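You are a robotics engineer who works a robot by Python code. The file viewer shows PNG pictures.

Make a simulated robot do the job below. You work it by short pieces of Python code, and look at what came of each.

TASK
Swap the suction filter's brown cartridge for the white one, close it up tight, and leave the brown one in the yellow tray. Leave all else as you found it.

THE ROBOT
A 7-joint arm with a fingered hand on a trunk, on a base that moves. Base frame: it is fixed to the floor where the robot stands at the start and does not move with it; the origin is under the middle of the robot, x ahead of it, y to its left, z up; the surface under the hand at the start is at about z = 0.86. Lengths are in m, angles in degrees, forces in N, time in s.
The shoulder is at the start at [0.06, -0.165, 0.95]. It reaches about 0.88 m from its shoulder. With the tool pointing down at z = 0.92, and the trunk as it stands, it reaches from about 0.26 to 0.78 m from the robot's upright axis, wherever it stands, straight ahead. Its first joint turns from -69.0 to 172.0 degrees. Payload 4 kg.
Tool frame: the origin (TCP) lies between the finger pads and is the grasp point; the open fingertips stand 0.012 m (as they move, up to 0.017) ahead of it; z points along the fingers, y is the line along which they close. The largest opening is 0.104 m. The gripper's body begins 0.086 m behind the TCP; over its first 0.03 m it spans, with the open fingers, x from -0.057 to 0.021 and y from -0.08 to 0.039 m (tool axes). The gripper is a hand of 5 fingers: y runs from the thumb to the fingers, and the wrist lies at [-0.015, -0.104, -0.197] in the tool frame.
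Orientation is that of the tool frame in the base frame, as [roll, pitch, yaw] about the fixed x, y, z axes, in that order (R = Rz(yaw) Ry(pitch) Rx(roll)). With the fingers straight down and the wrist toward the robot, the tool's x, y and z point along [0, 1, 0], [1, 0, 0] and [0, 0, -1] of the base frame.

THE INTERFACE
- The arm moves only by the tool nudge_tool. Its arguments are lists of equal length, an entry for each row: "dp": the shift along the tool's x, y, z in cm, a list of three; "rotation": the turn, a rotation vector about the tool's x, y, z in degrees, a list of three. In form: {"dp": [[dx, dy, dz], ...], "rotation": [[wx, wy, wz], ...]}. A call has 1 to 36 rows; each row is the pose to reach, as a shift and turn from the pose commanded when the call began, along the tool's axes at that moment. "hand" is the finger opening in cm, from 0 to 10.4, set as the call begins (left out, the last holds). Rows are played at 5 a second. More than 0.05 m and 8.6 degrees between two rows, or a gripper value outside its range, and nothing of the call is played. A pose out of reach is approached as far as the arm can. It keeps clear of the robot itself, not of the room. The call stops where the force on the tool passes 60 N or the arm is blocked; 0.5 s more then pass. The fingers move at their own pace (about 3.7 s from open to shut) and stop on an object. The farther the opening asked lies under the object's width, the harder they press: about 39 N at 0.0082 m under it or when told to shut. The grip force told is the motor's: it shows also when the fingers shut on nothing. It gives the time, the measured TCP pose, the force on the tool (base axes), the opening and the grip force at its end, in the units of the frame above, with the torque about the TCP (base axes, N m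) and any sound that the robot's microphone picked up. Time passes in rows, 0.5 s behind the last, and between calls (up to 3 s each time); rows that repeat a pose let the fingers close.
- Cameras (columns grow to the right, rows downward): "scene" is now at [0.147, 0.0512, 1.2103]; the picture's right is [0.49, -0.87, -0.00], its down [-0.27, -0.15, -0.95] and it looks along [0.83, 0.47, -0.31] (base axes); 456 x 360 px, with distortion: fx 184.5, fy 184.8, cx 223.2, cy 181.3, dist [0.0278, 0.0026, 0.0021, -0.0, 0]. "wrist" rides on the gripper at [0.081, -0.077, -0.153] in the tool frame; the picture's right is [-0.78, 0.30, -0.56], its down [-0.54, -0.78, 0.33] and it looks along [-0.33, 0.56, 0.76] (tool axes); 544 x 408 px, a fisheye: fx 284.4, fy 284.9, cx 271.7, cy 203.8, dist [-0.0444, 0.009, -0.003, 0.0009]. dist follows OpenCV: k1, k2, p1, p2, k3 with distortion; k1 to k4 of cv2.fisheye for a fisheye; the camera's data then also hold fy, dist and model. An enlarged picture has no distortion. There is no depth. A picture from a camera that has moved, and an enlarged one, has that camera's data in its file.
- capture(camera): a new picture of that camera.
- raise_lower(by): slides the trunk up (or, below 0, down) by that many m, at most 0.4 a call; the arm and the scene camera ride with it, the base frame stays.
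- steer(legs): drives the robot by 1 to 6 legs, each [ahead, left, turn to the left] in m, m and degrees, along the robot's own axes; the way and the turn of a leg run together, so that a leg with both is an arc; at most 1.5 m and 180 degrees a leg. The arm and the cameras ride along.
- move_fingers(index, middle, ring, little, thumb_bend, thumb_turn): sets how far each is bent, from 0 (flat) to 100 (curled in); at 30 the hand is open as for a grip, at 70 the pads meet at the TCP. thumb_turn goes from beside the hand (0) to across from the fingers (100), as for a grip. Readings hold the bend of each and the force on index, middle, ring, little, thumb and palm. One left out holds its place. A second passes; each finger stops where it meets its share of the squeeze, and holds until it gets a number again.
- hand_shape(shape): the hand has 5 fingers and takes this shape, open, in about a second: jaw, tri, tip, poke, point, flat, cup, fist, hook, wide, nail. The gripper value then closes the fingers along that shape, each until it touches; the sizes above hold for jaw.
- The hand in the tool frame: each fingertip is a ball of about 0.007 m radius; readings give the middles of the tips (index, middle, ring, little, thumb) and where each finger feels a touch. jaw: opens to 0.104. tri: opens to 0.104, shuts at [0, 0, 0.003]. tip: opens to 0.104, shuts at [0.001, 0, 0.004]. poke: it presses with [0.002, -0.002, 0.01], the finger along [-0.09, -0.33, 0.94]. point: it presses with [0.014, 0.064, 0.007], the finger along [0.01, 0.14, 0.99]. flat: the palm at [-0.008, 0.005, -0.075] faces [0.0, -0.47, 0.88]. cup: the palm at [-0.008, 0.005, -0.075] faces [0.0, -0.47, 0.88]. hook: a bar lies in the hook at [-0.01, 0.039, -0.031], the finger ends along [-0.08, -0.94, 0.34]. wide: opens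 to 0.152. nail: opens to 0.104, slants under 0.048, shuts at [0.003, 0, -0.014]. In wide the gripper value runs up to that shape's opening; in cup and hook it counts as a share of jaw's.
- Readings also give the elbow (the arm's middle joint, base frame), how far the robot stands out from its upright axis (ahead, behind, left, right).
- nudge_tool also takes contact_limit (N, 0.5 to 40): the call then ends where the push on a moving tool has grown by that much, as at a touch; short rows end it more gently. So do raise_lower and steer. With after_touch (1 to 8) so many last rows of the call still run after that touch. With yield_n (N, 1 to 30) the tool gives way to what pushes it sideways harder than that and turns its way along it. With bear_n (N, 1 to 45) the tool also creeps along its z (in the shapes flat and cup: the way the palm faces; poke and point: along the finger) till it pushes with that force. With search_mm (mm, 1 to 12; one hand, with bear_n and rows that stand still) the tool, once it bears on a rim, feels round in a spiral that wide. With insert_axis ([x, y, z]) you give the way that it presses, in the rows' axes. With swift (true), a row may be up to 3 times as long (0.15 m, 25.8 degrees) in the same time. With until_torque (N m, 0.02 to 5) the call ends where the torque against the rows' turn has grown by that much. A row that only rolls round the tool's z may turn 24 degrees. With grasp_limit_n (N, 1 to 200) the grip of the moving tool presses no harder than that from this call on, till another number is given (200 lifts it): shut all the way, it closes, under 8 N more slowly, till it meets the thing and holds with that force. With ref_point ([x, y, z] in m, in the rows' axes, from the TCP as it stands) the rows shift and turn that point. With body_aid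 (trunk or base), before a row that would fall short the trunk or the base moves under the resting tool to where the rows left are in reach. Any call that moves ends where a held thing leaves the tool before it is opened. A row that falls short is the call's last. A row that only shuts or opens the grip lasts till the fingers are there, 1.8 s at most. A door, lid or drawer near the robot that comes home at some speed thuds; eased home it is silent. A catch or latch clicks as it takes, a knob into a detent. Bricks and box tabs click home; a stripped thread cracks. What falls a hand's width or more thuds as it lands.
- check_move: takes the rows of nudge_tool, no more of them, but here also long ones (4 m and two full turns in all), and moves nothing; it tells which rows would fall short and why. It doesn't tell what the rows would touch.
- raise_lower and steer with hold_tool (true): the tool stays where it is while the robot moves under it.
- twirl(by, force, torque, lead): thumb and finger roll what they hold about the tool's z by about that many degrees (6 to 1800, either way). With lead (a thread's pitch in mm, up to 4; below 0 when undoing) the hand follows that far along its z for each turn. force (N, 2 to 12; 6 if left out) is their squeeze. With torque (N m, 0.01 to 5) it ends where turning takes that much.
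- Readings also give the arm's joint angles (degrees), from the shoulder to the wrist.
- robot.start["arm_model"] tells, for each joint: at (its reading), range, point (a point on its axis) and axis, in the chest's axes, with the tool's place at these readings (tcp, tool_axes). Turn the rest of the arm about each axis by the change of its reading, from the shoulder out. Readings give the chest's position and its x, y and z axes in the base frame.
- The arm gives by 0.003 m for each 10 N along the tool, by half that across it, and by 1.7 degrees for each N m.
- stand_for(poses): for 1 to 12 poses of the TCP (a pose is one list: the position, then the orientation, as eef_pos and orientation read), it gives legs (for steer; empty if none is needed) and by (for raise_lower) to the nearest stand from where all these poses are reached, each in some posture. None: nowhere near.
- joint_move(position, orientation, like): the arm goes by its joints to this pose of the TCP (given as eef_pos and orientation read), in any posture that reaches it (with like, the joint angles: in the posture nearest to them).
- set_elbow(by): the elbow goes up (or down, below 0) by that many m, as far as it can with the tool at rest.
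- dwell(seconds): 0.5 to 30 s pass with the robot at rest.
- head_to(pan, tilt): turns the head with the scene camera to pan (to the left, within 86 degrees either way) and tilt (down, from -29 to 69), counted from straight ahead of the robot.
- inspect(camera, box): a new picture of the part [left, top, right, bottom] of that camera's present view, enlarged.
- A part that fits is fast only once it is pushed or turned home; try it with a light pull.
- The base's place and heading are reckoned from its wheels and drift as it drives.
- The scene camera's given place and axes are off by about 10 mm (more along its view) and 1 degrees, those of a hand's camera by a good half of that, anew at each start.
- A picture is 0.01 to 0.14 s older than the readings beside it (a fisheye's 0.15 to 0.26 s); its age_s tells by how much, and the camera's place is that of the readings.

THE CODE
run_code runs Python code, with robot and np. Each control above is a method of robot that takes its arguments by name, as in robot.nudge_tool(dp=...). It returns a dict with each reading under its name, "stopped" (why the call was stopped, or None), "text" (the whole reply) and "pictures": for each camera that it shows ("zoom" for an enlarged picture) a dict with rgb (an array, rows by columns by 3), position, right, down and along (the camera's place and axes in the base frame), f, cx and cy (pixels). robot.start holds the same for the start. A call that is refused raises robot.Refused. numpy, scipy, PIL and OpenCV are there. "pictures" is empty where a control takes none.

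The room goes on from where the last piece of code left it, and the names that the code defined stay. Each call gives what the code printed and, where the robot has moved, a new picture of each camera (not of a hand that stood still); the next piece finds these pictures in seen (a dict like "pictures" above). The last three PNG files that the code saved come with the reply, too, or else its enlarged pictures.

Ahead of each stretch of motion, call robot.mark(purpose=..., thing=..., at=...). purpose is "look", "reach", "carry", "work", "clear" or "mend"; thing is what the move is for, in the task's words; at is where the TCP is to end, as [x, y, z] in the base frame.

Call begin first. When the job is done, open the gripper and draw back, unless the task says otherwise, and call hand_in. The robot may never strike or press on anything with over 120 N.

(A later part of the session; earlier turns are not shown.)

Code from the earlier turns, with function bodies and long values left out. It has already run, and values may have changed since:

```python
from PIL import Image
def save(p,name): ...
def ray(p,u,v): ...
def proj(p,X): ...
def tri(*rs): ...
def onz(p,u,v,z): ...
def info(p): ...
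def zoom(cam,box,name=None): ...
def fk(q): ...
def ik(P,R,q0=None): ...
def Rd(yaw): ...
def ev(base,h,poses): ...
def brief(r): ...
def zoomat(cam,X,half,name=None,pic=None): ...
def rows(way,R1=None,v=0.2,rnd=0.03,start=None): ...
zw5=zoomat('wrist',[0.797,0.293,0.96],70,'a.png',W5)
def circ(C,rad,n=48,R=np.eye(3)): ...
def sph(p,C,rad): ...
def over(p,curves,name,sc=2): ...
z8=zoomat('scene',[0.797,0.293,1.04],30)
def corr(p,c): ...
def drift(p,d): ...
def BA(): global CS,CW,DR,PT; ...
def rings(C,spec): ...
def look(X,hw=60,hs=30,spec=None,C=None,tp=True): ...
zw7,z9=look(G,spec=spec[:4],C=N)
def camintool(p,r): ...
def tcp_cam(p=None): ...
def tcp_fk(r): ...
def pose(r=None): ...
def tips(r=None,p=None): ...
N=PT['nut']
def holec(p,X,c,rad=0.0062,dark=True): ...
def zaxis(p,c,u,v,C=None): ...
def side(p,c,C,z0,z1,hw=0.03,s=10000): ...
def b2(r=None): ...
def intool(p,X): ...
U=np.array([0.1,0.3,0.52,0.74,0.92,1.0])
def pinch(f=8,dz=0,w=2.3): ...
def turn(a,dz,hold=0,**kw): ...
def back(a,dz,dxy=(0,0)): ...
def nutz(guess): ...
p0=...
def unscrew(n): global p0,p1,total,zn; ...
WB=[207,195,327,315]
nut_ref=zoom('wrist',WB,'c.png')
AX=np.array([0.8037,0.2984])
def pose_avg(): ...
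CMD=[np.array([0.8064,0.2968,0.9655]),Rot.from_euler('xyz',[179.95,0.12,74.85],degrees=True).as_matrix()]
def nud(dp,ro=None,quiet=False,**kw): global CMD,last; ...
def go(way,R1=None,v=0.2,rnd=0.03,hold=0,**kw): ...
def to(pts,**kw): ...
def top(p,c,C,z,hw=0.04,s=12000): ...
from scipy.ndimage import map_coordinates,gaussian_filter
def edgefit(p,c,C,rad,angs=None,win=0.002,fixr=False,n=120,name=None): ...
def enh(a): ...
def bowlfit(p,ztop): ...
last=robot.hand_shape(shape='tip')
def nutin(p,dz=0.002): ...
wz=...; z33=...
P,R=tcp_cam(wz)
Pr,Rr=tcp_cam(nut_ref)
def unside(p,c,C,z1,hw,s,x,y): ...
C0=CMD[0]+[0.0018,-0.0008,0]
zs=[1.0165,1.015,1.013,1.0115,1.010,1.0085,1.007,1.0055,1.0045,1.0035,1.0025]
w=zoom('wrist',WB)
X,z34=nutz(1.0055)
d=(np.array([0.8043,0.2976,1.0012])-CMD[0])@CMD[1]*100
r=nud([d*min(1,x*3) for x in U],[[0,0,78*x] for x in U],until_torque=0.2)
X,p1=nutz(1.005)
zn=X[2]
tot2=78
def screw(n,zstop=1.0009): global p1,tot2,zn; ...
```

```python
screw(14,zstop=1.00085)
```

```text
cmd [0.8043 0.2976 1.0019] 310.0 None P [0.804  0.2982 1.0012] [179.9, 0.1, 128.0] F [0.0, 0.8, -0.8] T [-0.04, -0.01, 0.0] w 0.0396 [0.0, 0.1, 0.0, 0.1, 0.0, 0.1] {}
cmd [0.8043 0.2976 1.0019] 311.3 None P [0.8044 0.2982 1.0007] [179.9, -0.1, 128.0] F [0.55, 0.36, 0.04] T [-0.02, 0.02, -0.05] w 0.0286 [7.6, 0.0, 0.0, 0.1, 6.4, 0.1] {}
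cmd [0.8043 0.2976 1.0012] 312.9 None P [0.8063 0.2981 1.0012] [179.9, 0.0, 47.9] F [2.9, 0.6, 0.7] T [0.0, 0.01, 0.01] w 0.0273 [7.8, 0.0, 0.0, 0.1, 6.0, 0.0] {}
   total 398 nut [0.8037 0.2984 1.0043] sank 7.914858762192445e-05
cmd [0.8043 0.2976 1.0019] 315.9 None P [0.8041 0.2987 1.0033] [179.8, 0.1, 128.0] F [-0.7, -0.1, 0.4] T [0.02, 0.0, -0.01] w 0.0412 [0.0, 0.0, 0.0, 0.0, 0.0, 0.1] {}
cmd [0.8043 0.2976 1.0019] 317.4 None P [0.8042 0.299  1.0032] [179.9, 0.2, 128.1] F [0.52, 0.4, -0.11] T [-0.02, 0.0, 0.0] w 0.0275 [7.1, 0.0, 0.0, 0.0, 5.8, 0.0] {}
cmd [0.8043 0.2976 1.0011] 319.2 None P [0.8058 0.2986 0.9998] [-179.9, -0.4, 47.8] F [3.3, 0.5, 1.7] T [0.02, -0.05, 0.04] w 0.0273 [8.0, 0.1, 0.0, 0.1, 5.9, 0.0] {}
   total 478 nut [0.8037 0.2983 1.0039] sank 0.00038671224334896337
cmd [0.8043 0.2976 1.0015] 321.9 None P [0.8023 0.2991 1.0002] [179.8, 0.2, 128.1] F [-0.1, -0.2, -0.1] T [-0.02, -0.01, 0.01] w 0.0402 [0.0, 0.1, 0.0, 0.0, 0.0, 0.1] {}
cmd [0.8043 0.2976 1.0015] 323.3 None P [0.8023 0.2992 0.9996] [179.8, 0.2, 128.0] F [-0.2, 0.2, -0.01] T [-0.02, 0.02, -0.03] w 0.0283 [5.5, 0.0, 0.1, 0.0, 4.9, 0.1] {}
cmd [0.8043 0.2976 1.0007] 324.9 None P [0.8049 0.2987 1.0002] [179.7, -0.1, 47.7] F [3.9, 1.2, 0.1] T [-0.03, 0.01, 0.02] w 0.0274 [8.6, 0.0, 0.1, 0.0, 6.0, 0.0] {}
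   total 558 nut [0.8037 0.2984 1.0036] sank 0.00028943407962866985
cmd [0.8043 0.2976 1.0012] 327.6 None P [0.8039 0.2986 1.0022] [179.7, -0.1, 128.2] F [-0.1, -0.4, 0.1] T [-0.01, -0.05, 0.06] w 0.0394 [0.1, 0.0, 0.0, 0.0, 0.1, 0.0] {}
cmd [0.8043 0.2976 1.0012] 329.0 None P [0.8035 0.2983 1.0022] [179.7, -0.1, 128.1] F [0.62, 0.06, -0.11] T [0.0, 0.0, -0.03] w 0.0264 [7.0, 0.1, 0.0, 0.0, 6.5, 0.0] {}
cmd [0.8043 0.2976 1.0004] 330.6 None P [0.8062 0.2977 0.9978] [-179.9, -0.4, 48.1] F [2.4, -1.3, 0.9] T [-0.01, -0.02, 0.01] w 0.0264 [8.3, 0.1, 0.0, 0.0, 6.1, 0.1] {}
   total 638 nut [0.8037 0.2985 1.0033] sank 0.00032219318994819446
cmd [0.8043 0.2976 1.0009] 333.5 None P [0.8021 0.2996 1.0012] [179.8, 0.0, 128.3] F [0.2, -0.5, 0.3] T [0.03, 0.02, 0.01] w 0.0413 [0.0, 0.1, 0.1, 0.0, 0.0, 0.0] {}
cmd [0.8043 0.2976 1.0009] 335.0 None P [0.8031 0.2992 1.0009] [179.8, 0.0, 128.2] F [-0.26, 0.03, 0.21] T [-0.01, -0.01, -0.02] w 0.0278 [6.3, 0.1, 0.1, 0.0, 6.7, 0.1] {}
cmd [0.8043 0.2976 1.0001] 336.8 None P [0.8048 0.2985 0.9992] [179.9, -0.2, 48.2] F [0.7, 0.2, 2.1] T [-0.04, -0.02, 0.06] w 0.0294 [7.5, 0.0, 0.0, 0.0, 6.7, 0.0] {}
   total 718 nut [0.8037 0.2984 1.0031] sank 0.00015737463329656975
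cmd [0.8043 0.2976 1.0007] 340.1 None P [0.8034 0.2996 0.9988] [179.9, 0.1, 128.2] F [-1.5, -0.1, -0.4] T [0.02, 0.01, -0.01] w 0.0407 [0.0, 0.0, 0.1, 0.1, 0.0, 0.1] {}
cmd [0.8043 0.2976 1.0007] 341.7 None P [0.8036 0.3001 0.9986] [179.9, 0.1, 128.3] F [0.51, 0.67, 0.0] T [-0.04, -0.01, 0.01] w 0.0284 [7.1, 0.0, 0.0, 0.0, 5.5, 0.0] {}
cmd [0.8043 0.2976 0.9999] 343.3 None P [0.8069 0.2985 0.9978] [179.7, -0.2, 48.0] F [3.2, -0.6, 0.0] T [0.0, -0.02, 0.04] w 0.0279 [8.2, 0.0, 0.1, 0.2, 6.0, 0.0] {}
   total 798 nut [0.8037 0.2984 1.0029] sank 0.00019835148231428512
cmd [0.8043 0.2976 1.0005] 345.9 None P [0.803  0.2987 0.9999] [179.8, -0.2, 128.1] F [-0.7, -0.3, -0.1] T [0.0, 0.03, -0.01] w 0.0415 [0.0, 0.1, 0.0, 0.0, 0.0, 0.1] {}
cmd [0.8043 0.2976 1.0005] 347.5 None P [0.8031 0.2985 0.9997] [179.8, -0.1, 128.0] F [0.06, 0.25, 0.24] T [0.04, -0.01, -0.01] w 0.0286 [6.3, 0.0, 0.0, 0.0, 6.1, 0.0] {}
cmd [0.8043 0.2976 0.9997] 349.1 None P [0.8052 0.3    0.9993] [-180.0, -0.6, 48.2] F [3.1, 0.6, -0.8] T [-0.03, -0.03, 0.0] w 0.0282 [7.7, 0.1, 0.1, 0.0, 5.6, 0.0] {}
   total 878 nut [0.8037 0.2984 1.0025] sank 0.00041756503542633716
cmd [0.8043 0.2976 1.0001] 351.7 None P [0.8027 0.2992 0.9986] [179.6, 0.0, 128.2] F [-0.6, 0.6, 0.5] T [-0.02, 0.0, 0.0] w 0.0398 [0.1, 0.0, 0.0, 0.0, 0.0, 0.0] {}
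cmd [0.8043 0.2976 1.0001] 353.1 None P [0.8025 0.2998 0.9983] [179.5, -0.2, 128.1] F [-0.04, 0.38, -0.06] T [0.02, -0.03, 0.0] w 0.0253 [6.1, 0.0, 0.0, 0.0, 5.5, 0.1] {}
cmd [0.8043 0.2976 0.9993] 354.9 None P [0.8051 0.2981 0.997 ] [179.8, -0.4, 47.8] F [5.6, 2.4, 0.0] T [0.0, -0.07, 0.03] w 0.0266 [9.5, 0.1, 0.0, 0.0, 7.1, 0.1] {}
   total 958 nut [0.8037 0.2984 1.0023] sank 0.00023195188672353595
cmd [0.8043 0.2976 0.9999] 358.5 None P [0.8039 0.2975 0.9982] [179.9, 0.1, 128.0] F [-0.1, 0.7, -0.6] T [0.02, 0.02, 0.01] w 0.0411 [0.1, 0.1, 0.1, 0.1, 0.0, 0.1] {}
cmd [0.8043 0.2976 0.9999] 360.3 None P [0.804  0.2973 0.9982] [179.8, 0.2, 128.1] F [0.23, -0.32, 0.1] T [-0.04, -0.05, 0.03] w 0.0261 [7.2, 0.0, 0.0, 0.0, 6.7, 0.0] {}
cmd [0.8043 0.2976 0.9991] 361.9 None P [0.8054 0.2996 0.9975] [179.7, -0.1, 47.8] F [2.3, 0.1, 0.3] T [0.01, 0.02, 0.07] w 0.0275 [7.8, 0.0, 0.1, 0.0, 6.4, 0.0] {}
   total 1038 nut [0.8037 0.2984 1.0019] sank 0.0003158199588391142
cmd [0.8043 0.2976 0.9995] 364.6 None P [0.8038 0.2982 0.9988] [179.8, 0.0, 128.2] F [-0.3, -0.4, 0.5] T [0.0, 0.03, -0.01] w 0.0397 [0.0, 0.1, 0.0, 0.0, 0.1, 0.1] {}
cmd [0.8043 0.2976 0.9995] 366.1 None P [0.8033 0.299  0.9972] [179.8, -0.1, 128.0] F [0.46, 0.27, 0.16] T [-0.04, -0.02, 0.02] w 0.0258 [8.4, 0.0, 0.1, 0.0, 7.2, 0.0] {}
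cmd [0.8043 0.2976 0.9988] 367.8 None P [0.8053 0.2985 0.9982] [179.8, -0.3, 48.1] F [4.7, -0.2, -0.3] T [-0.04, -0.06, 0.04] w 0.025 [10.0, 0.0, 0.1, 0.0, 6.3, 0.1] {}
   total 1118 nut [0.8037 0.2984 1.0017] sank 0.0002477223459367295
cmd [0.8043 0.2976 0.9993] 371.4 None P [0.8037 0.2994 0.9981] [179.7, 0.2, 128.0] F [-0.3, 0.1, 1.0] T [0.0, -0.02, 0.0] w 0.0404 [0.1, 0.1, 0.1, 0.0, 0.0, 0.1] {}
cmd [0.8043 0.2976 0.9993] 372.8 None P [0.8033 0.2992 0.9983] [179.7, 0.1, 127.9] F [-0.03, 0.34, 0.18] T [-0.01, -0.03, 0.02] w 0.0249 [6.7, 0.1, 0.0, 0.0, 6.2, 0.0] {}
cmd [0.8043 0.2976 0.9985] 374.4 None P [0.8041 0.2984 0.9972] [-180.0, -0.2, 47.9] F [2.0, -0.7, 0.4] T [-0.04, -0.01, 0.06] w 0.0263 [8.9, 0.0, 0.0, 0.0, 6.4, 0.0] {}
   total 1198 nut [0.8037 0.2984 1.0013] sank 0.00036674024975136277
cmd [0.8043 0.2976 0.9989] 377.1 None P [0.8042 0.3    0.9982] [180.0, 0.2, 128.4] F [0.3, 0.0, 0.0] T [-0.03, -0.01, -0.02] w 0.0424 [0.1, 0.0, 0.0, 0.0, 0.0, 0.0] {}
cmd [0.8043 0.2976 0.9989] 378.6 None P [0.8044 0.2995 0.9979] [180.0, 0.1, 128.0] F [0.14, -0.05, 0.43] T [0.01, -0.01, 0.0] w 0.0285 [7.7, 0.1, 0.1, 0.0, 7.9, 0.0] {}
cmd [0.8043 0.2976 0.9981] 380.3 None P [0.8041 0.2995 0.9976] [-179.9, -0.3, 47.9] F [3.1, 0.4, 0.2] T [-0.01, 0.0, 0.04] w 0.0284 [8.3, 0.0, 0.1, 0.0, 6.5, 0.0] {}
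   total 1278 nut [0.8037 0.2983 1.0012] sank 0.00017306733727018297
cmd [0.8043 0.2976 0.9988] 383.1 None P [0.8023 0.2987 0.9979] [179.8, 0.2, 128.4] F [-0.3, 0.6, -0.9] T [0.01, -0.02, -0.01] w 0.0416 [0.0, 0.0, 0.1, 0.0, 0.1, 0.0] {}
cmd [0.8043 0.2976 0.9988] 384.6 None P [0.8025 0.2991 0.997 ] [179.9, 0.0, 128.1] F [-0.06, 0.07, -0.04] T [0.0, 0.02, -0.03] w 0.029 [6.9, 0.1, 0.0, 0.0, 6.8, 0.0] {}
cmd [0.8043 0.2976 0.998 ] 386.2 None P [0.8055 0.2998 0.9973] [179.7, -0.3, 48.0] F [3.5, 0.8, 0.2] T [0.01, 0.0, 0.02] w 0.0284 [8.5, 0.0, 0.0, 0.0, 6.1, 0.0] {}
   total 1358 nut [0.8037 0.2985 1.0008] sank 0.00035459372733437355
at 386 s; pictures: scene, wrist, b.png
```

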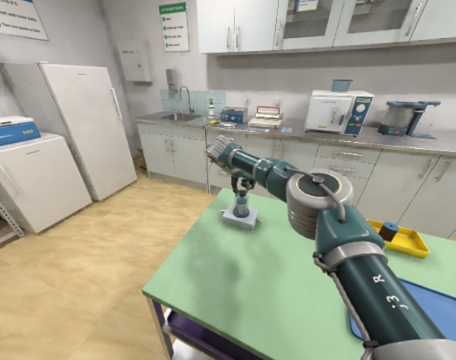

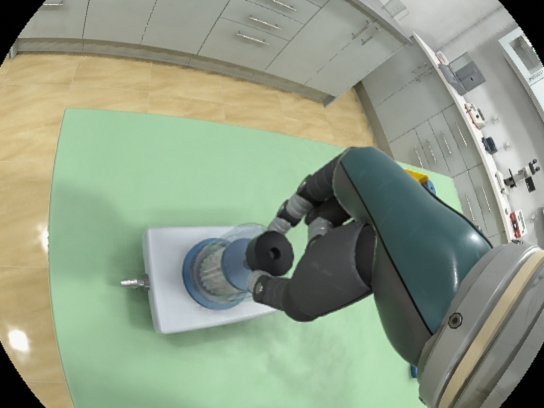

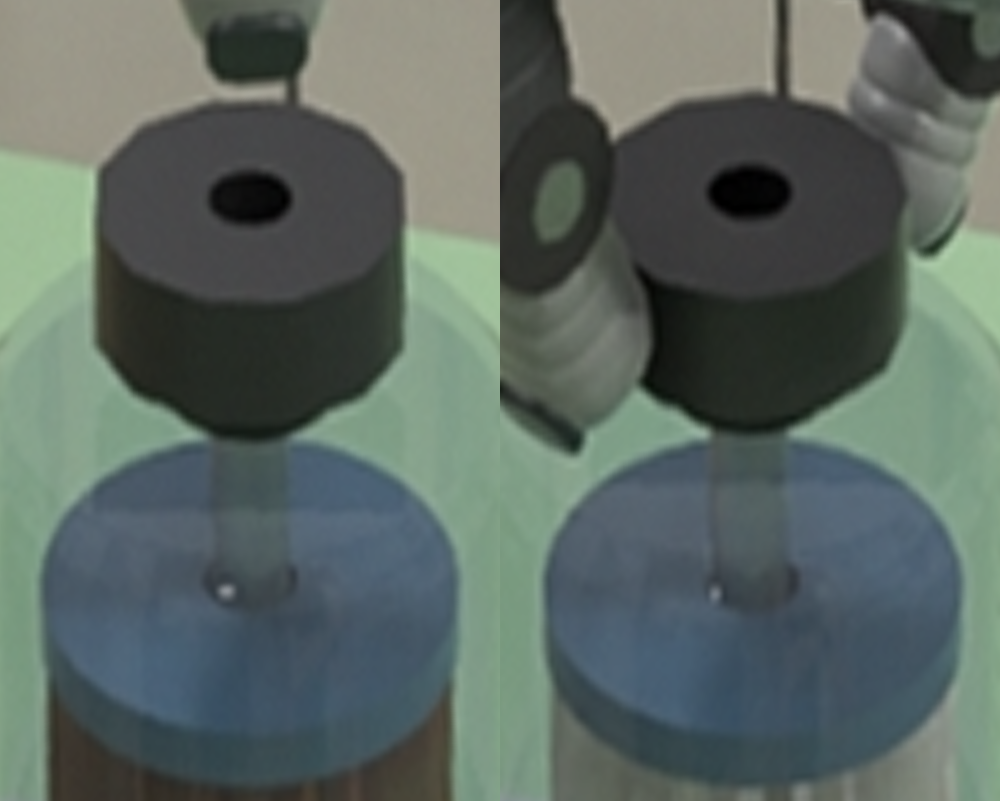

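```python
def tight(f,lim,step,tot=80):
    n=int(tot/step)
    r=nud([[0,0,0.03*(i+1)/n] for i in range(n)],[[0,0,step*(i+1)] for i in range(n)],until_torque=lim)
    if r['stopped']:
        CMD[1]=Rd(r['orientation'][2])
    print(r['text']);return r
d=(np.array([0.0004,-0.0005,0]))@CMD[1]*100
back(-80,-0.02,dxy=d[:2]);pinch(16,w=1.8)
r=tight(16,0.25,8)
X,p1=nutz(zn);print(X);zn=X[2]
Image.fromarray(np.hstack([side(p,CS,N,0.94,1.02,0.025) for p in (z8,p1)])).save('b.png')
```

```text
cmd [0.8047 0.2971 0.9982] 388.9 None P [0.8042 0.2986 0.9979] [179.5, 0.0, 128.2] F [1.0, 0.0, -0.1] T [-0.01, -0.03, -0.01] w 0.0409 [0.0, 0.0, 0.1, 0.0, 0.0, 0.1] {}
cmd [0.8047 0.2971 0.9982] 390.0 None P [0.804  0.2988 0.9972] [179.4, -0.1, 128.0] F [-0.46, -0.17, 0.2] T [0.01, 0.0, 0.0] w 0.0299 [11.9, 0.0, 0.0, 0.0, 13.1, 0.0] {}
cmd [0.8047 0.2971 0.9979] 392.6 None P [0.8055 0.2991 0.9968] [-179.9, -0.2, 48.1] F [1.9, 1.7, 0.5] T [-0.03, -0.02, 0.01] w 0.0293 [14.1, 0.0, 0.1, 0.0, 13.0, 0.1] {}
time: 392.6
eef_pos: [0.8043, 0.2987, 0.9972]
orientation: [-179.9, -0.2, 48.1]
contact_force: [1.9, 1.7, 0.5]
torque: [-0.03, -0.02, 0.01]
width: 0.0293
finger_force: 16.3
shape: tip
bend: [60.0, 100.0, 100.0, 100.0, 59.0, 100.0]
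finger forces: [14.1, 0.0, 0.1, 0.0, 13.0, 0.1]
fingertips: [[0.0006, 0.0201, 0.003], [-0.009, -0.0019, -0.0584], [-0.0244, -0.0049, -0.0653], [-0.0368, -0.0051, -0.071], [0.0002, -0.0208, 0.0022]]
touch: [[-0.0005, 0.016, 0.0032], -, -, -, [-0.0019, -0.0158, 0.0015]]
joint angles: [99.5, 4.5, -106.0, 38.6, -109.2, 90.5, -85.5]
elbow: [0.5005, 0.1166, 1.2032]
joints allow a turn about the tool's z of: [10.0, -80.0]
trunk travel left (down, up): [-0.646, 0.264]
robot x, y, heading: [0.0706, 0.1465, 19.7]
stands out: [0.784, 0.24, 0.24, 0.251]
chest position: [0.073, 0.1453, 1.1498]
chest axes: [[0.9417, 0.3363, -0.004], [-0.3363, 0.9418, 0.0013], [0.0042, 0.0001, 1.0]]
head pan, tilt: [-2.9, 30.0]
[0.8037 0.2984 1.0006]
at 393 s; pictures: scene, wrist, b.png
```

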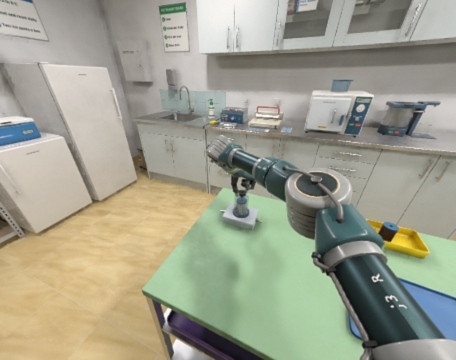

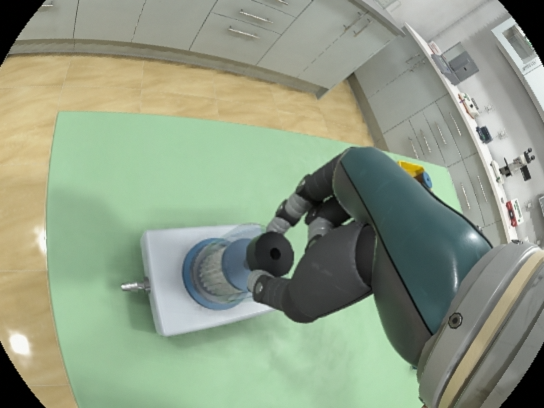

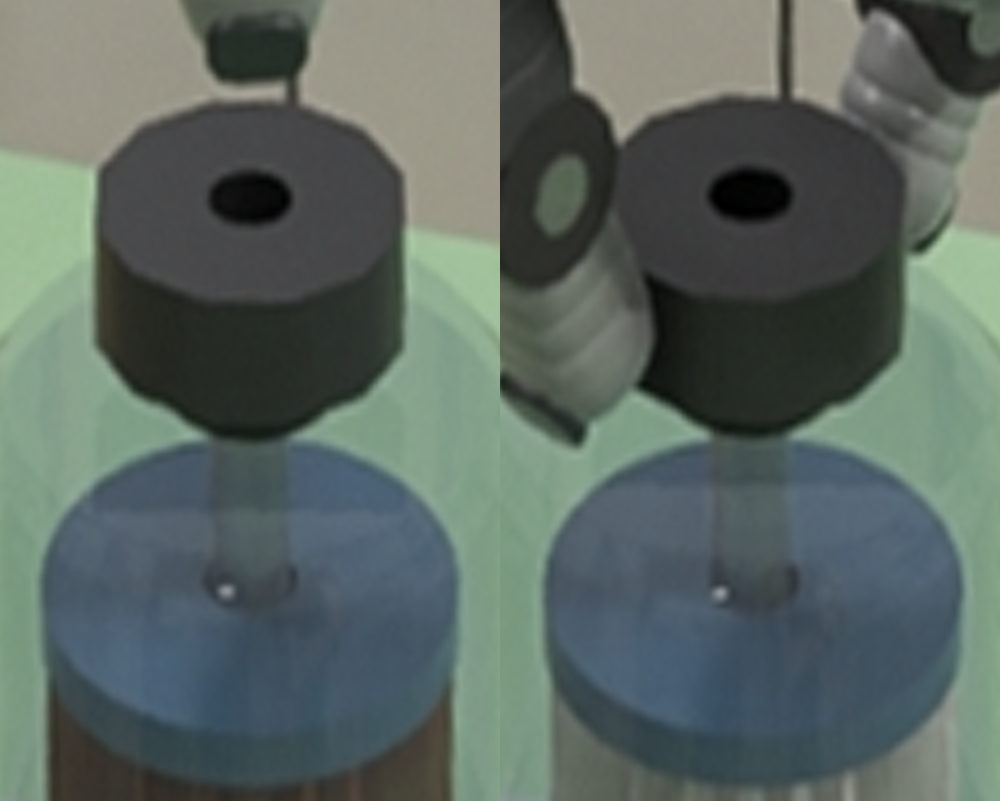

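```python
back(-80,0.03);pinch(24,w=1.5)
wa=zoom('wrist',WB)
r=tight(24,0.3,4)
wb=zoom('wrist',WB)
X,p1=nutz(zn);print(X);zn=X[2]
Image.fromarray(np.hstack([wa['rgb'],wb['rgb']])).save('a.png')
Image.fromarray(np.hstack([side(p,CS,N,0.94,1.02,0.025) for p in (z8,p1)])).save('b.png')
```

```text
cmd [0.8047 0.2971 0.9976] 395.2 None P [0.8044 0.2994 0.9966] [179.8, -0.2, 128.1] F [0.0, 0.0, 0.2] T [-0.03, 0.02, -0.04] w 0.0412 [0.1, 0.0, 0.1, 0.0, 0.1, 0.0] {}
cmd [0.8047 0.2971 0.9976] 396.6 None P [0.8043 0.2996 0.996 ] [179.8, -0.2, 128.0] F [-0.67, -0.75, 0.22] T [-0.02, 0.03, 0.02] w 0.0235 [22.8, 0.0, 0.0, 0.1, 24.7, 0.0] {}
cmd [0.8047 0.2971 0.9973] 401.1 None P [0.8055 0.2993 0.9953] [179.8, 0.0, 48.4] F [-0.6, -4.0, 0.5] T [-0.08, -0.03, 0.2] w 0.0236 [24.8, 0.0, 0.1, 0.1, 22.7, 0.0] {}
time: 401.1
eef_pos: [0.8042, 0.2991, 0.9969]
orientation: [179.8, 0.0, 48.4]
contact_force: [-0.6, -4.0, 0.5]
torque: [-0.08, -0.03, 0.2]
width: 0.0236
finger_force: 23.9
shape: tip
bend: [60.0, 100.0, 100.0, 100.0, 62.0, 100.0]
finger forces: [24.8, 0.0, 0.1, 0.1, 22.7, 0.0]
fingertips: [[0.0029, 0.0188, 0.0044], [-0.0094, -0.002, -0.0593], [-0.0248, -0.0037, -0.0661], [-0.0373, -0.0062, -0.0697], [-0.0005, -0.0202, 0.0023]]
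touch: [[0.0034, 0.016, 0.0048], -, -, -, [-0.0007, -0.0155, 0.0032]]
joint angles: [99.3, 4.6, -105.8, 38.9, -109.8, 90.5, -85.5]
elbow: [0.5011, 0.1159, 1.2018]
joints allow a turn about the tool's z of: [10.0, -80.0]
trunk travel left (down, up): [-0.646, 0.264]
robot x, y, heading: [0.0706, 0.1465, 19.7]
stands out: [0.783, 0.24, 0.24, 0.252]
chest position: [0.0735, 0.1441, 1.1517]
chest axes: [[0.9417, 0.3364, -0.0036], [-0.3364, 0.9417, 0.0019], [0.004, -0.0005, 1.0]]
head pan, tilt: [-2.9, 30.0]
[0.8037 0.2983 1.0003]
at 401 s; pictures: scene, wrist, a.png, b.png
```

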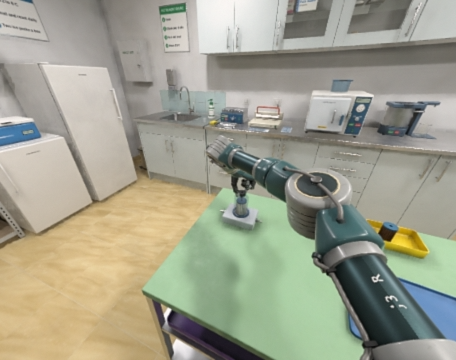

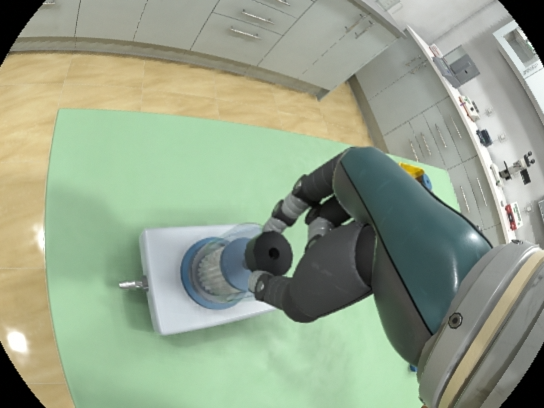

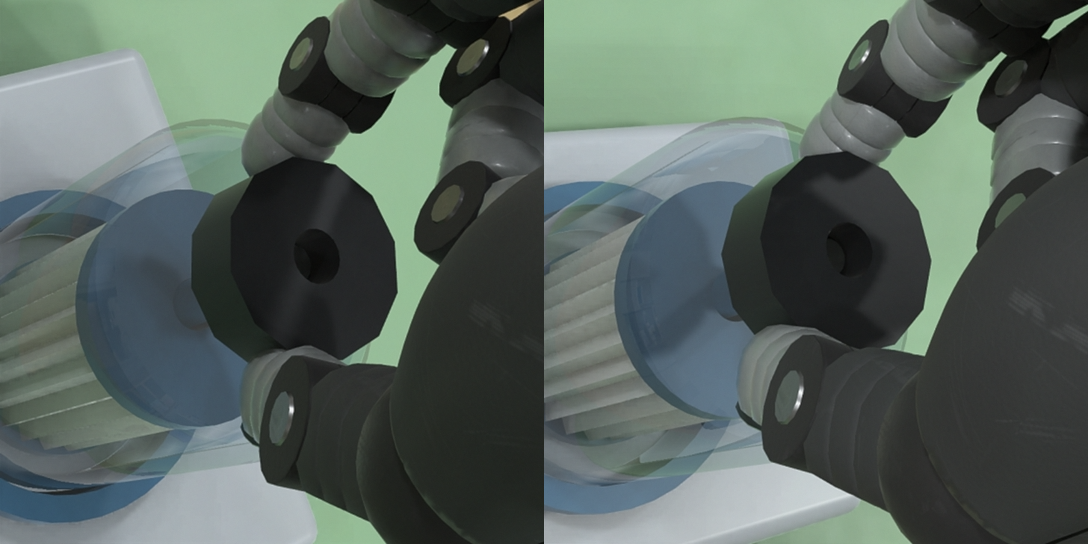

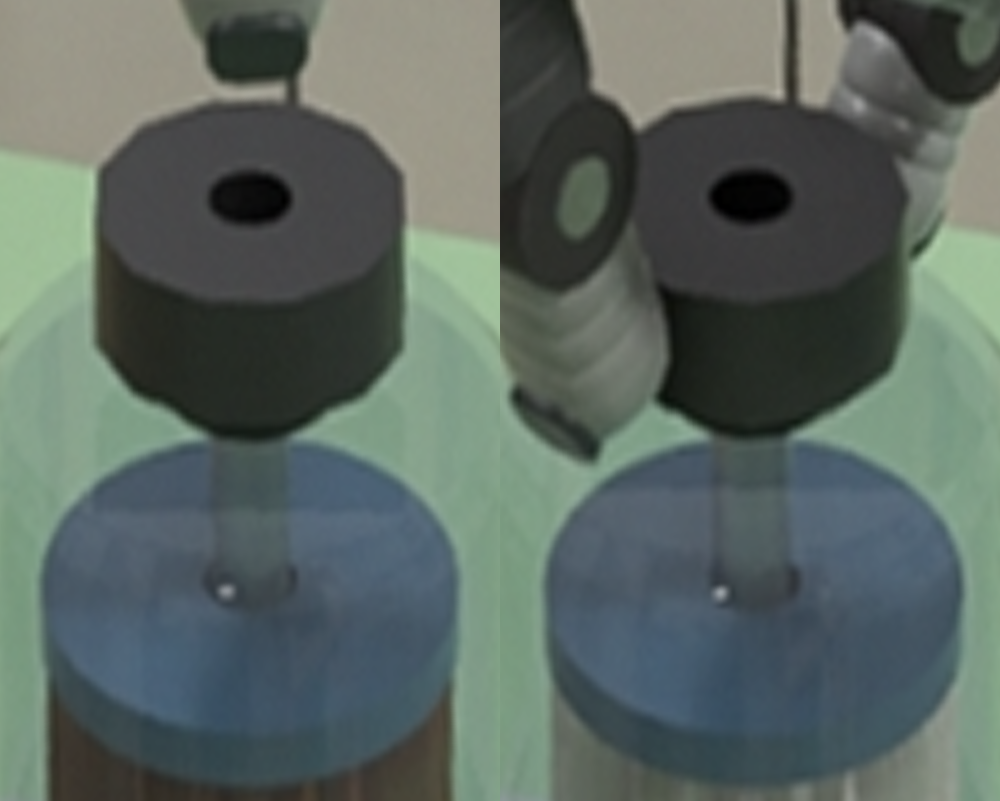

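```python
def nutang(p,z=1.0003):
    q=corr(p,CW);C=edgefit(p,CW,onz(q,*holec(p,[AX[0],AX[1],z],CW),z),0.0043,win=0.0012)[0]
    im=[gaussian_filter(p['rgb'][...,k].astype(float),0.8) for k in range(3)]
    d=C-q['position'];a0=np.arctan2(d[1],d[0]);a=a0+np.radians(np.arange(-90,90,1.));t=np.linspace(0.0135,0.0175,81);rr=[]
    for ai in a:
        uv=proj(q,C+np.outer(t,[np.cos(ai),np.sin(ai),0]))
        pr=np.stack([map_coordinates(i,[uv[:,1],uv[:,0]],order=1,mode='nearest') for i in im],1)
        rr.append(t[np.linalg.norm(np.gradient(pr,axis=0),axis=1).argmax()])
    rr=np.array(rr);best=[]
    for ph in np.arange(0,30,0.5):
        x=(np.degrees(a)-ph)%30-15;m=np.cos(np.radians(15))/np.cos(np.radians(x))
        A=np.stack([m,np.cos(a),np.sin(a)],1);wt=np.ones(len(a))
        for _ in range(5):
            c=np.linalg.lstsq(A*wt[:,None],rr*wt,rcond=None)[0];e=rr-A@c;wt=1/np.sqrt(1+(e/0.0001)**2)
        best.append((np.log1p((e/0.0001)**2).mean(),ph,c[0]))
    return np.round(min(best),4),intool(p,C)
for n_,p in (('orig',zw5),('orig',zw7),('before',wa),('after',wb)): print(n_,nutang(p))
```

```text
orig (array([ 0.2775, 24.    ,  0.0161]), array([0.0044, 0.0077, 0.0551]))
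orig (array([ 0.1363, 24.    ,  0.0159]), array([ 0.0023, -0.0017, -0.0026]))
before (array([ 0.1577, 15.    ,  0.0162]), array([-0.0022,  0.0002, -0.0043]))
after (array([ 0.1788, 10.5   ,  0.016 ]), array([ 0.0005, -0.0003, -0.005 ]))
at 401 s; pictures: none, as the robot has not moved
```

```python
d=(np.array([-0.0006,0.0,0]))@CMD[1]*100
back(-50,-0.15,dxy=d[:2])
w0=zoom('wrist',WB);a0,off=nutang(w0);print(a0,off)
r=nud([[np.clip(off[0]*70,-0.15,0.15),np.clip(off[1]*70,-0.15,0.15),0]]*4,hand=1.5,grasp_limit_n=24)
wa=zoom('wrist',WB);print(nutang(wa),r['fingertips'][0],r['fingertips'][4])
r=tight(24,0.36,2.5,45)
wb=zoom('wrist',WB);print(nutang(wb))
X,p1=nutz(zn);print(X)
Image.fromarray(np.hstack([wa['rgb'],wb['rgb']])).save('a.png')
Image.fromarray(np.hstack([side(p,CS,N,0.94,1.02,0.025) for p in (z8,p1)])).save('b.png')
```

```text
cmd [0.8041 0.2971 0.9988] 403.8 None P [0.8034 0.2987 0.9972] [-180.0, -0.1, 98.1] F [0.3, 0.6, 1.2] T [0.0, 0.0, 0.0] w 0.041 [0.0, 0.0, 0.1, 0.1, 0.0, 0.1] {}
[ 0.1741 10.5     0.0161] [-0.0011  0.0007 -0.0031]
cmd [0.8047 0.2964 0.9988] 405.8 None P [0.804  0.2991 0.9984] [179.8, -0.3, 98.1] F [2.24, 3.24, 0.05] T [0.0, 0.02, 0.07] w 0.0264 [23.1, 0.0, 0.0, 0.1, 19.9, 0.0] {}
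(array([ 0.2809, 10.5   ,  0.0163]), array([-0.0028,  0.001 , -0.0019])) [-0.0005, 0.02, 0.0028] [0.0003, -0.0215, 0.0021]
cmd [0.8047 0.2964 0.9967] 411.9 stopped in row 17: the torque grew by the amount asked; the commanded pose is now the measured one P [0.8037 0.2973 0.9969] [-179.8, 0.0, 59.2] F [0.8, -1.2, -0.2] T [0.04, -0.01, 0.37] w 0.0236 [24.5, 0.0, 0.0, 0.0, 22.9, 0.0] {}
time: 411.9
eef_pos: [0.8051, 0.2976, 0.9966]
orientation: [-179.8, 0.0, 59.2]
contact_force: [0.8, -1.2, -0.2]
torque: [0.04, -0.01, 0.37]
width: 0.0236
finger_force: 24.1
shape: tip
bend: [60.0, 100.0, 100.0, 100.0, 59.0, 100.0]
finger forces: [24.5, 0.0, 0.0, 0.0, 22.9, 0.0]
fingertips: [[0.0001, 0.019, 0.0035], [-0.0083, -0.0023, -0.0591], [-0.026, -0.0053, -0.0661], [-0.0374, -0.0053, -0.0706], [0.0011, -0.0201, 0.0034]]
touch: [[-0.0012, 0.0158, 0.0045], -, -, -, [0.0019, -0.0156, 0.0035]]
joint angles: [100.5, 9.9, -105.3, 48.1, -110.4, 85.8, -90.7]
elbow: [0.5062, 0.0874, 1.2081]
joints allow a turn about the tool's z of: [20.0, -70.0]
trunk travel left (down, up): [-0.646, 0.264]
robot x, y, heading: [0.0706, 0.1466, 19.7]
stands out: [0.786, 0.24, 0.24, 0.284]
chest position: [0.073, 0.1456, 1.1506]
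chest axes: [[0.9417, 0.3364, -0.0039], [-0.3364, 0.9417, 0.002], [0.0043, -0.0006, 1.0]]
head pan, tilt: [-2.9, 30.0]
stopped in row 17: the torque grew by the amount asked; the commanded pose is now the measured one
(array([ 0.4752, 20.    ,  0.0161]), array([ 0.0005, -0.0002, -0.0034]))
[0.8037 0.2985 1.0003]
at 412 s; pictures: scene, wrist, a.png, b.png
```

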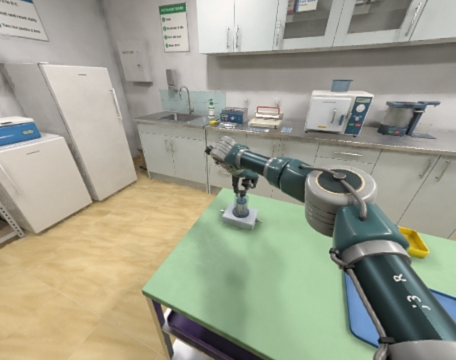

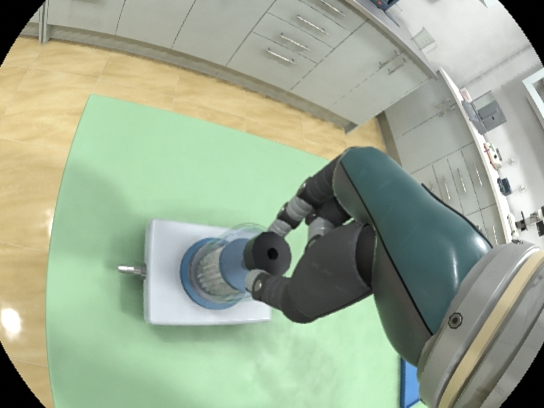

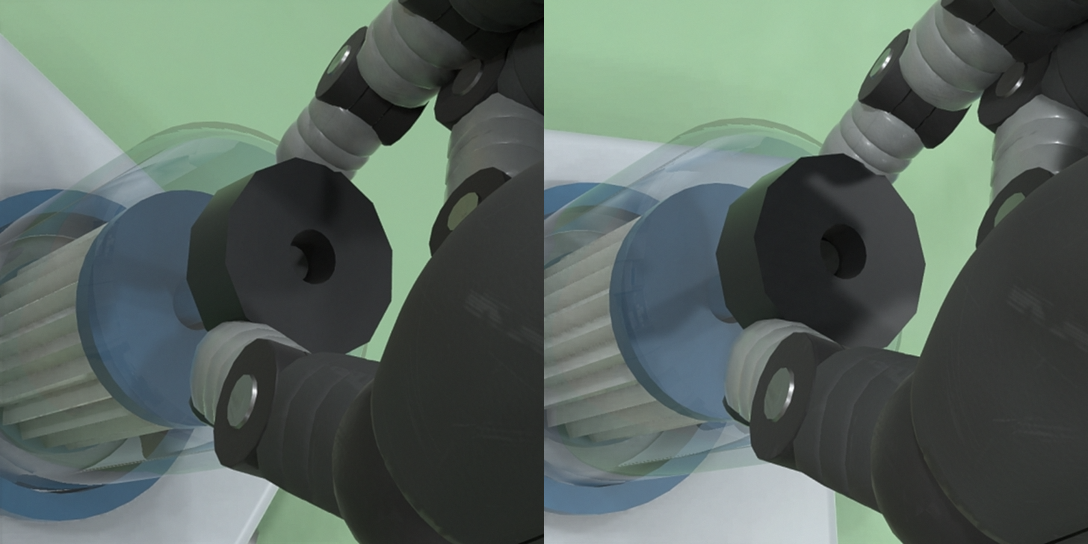

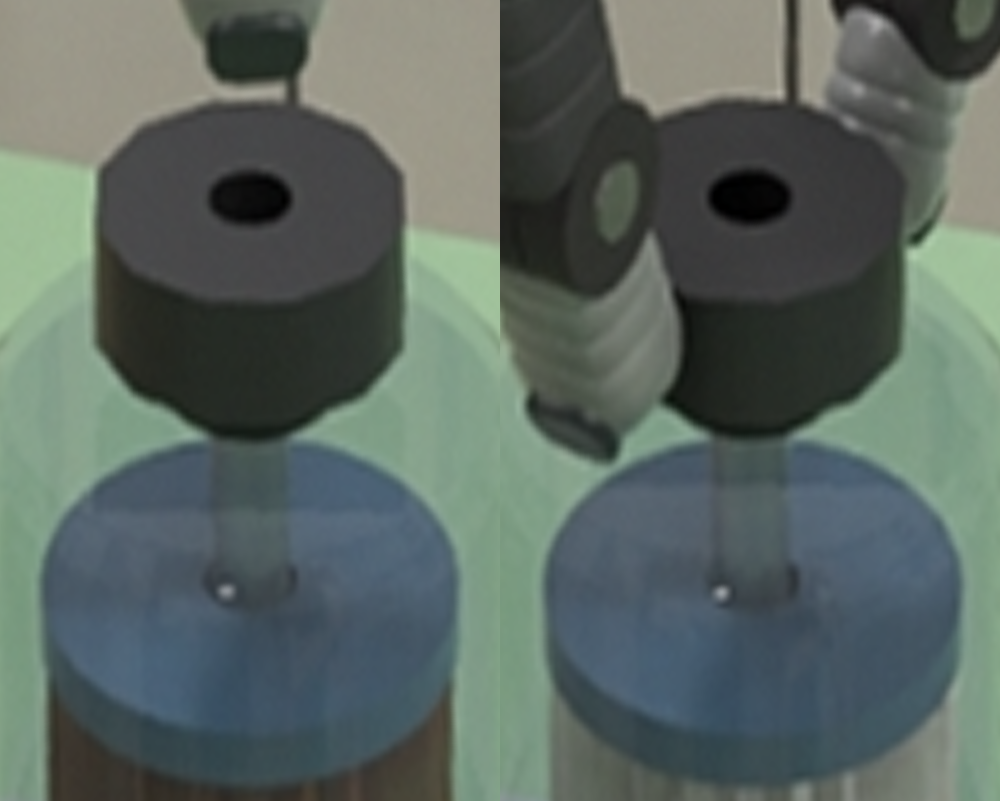

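```python
r=nud([[0,0,0]]*6,[[0,0,2.5*(i+1)] for i in range(6)],until_torque=0.12);print(r['text'])
CMD=list(pose_avg())
wb=zoom('wrist',WB);print(nutang(wb))
X,p1=nutz(zn);print(X)
Image.fromarray(np.hstack([wa['rgb'],wb['rgb']])).save('a.png')
```

```text
cmd [0.8047 0.2964 1.0061] 413.9 stopped in row 6: the held thing left the tool; the commanded pose is now the measured one P [0.81   0.2938 1.0068] [179.7, -0.6, 44.5] F [5.9, -2.8, 4.6] T [0.04, 0.01, -0.02] w 0.0158 [0.0, 0.0, 0.1, 0.0, 10.6, 0.0] {}
time: 413.9
eef_pos: [0.8092, 0.2949, 1.0056]
orientation: [179.7, -0.6, 44.5]
contact_force: [5.9, -2.8, 4.6]
torque: [0.04, 0.01, -0.02]
width: 0.0158
finger_force: 0.0
shape: tip
bend: [64.0, 93.0, 95.0, 96.0, 65.0, 100.0]
finger forces: [0.0, 0.0, 0.1, 0.0, 10.6, 0.0]
fingertips: [[0.001, 0.0152, 0.004], [-0.0093, -0.0042, -0.0472], [-0.0251, -0.0074, -0.0559], [-0.0361, -0.0078, -0.0612], [-0.0013, -0.0159, 0.0029]]
touch: [-, -, -, -, [-0.0017, -0.0213, 0.0085]]
joint angles: [99.4, 2.5, -105.7, 33.8, -109.5, 92.2, -85.1]
elbow: [0.497, 0.1295, 1.2044]
joints allow a turn about the tool's z of: [0.0, -80.0]
trunk travel left (down, up): [-0.647, 0.263]
robot x, y, heading: [0.0706, 0.1466, 19.7]
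stands out: [0.784, 0.24, 0.24, 0.24]
chest position: [0.0734, 0.1456, 1.1506]
chest axes: [[0.9416, 0.3366, -0.0042], [-0.3366, 0.9417, 0.0021], [0.0047, -0.0006, 1.0]]
head pan, tilt: [-2.9, 30.0]
stopped in row 6: the held thing left the tool; the commanded pose is now the measured one
(array([3.952, 3.   , 0.015]), array([-0.0061, -0.0115,  0.0066]))
[0.8025 0.3046 0.9987]
at 414 s; pictures: scene, wrist, a.png
```

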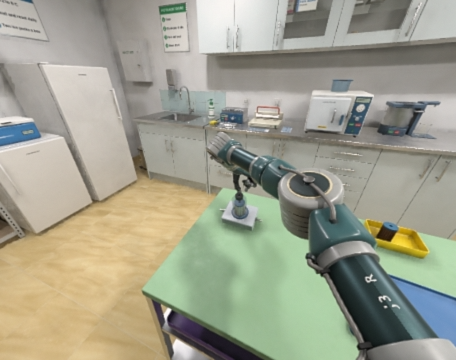

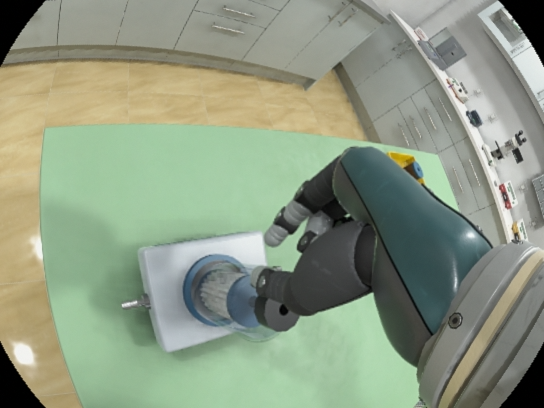

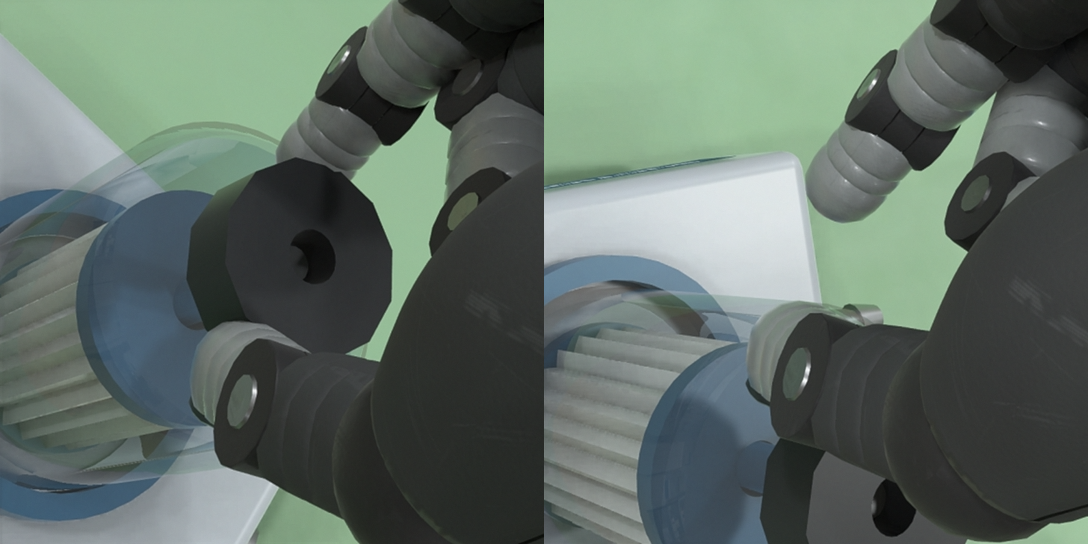

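```python
m_w=zoom('wrist',[115,190,335,385]);m_s=zoomat('scene',[0.79,0.30,0.95],34)
Image.fromarray(m_w['rgb']).resize((1088,1088),Image.BICUBIC).save('a.png')
Image.fromarray(m_s['rgb']).resize((1368,1080),Image.BICUBIC).save('b.png')
m_w2=zoom('wrist',[230,250,320,340],'c.png')
print(tips())
```

```text
[[0.8217 0.2835 1.003 ]
 [0.8002 0.2899 1.054 ]
 [0.7866 0.2811 1.0626]
 [0.7784 0.2737 1.0678]
 [0.7983 0.3041 1.004 ]]
at 414 s; pictures: a.png, b.png, c.png
```

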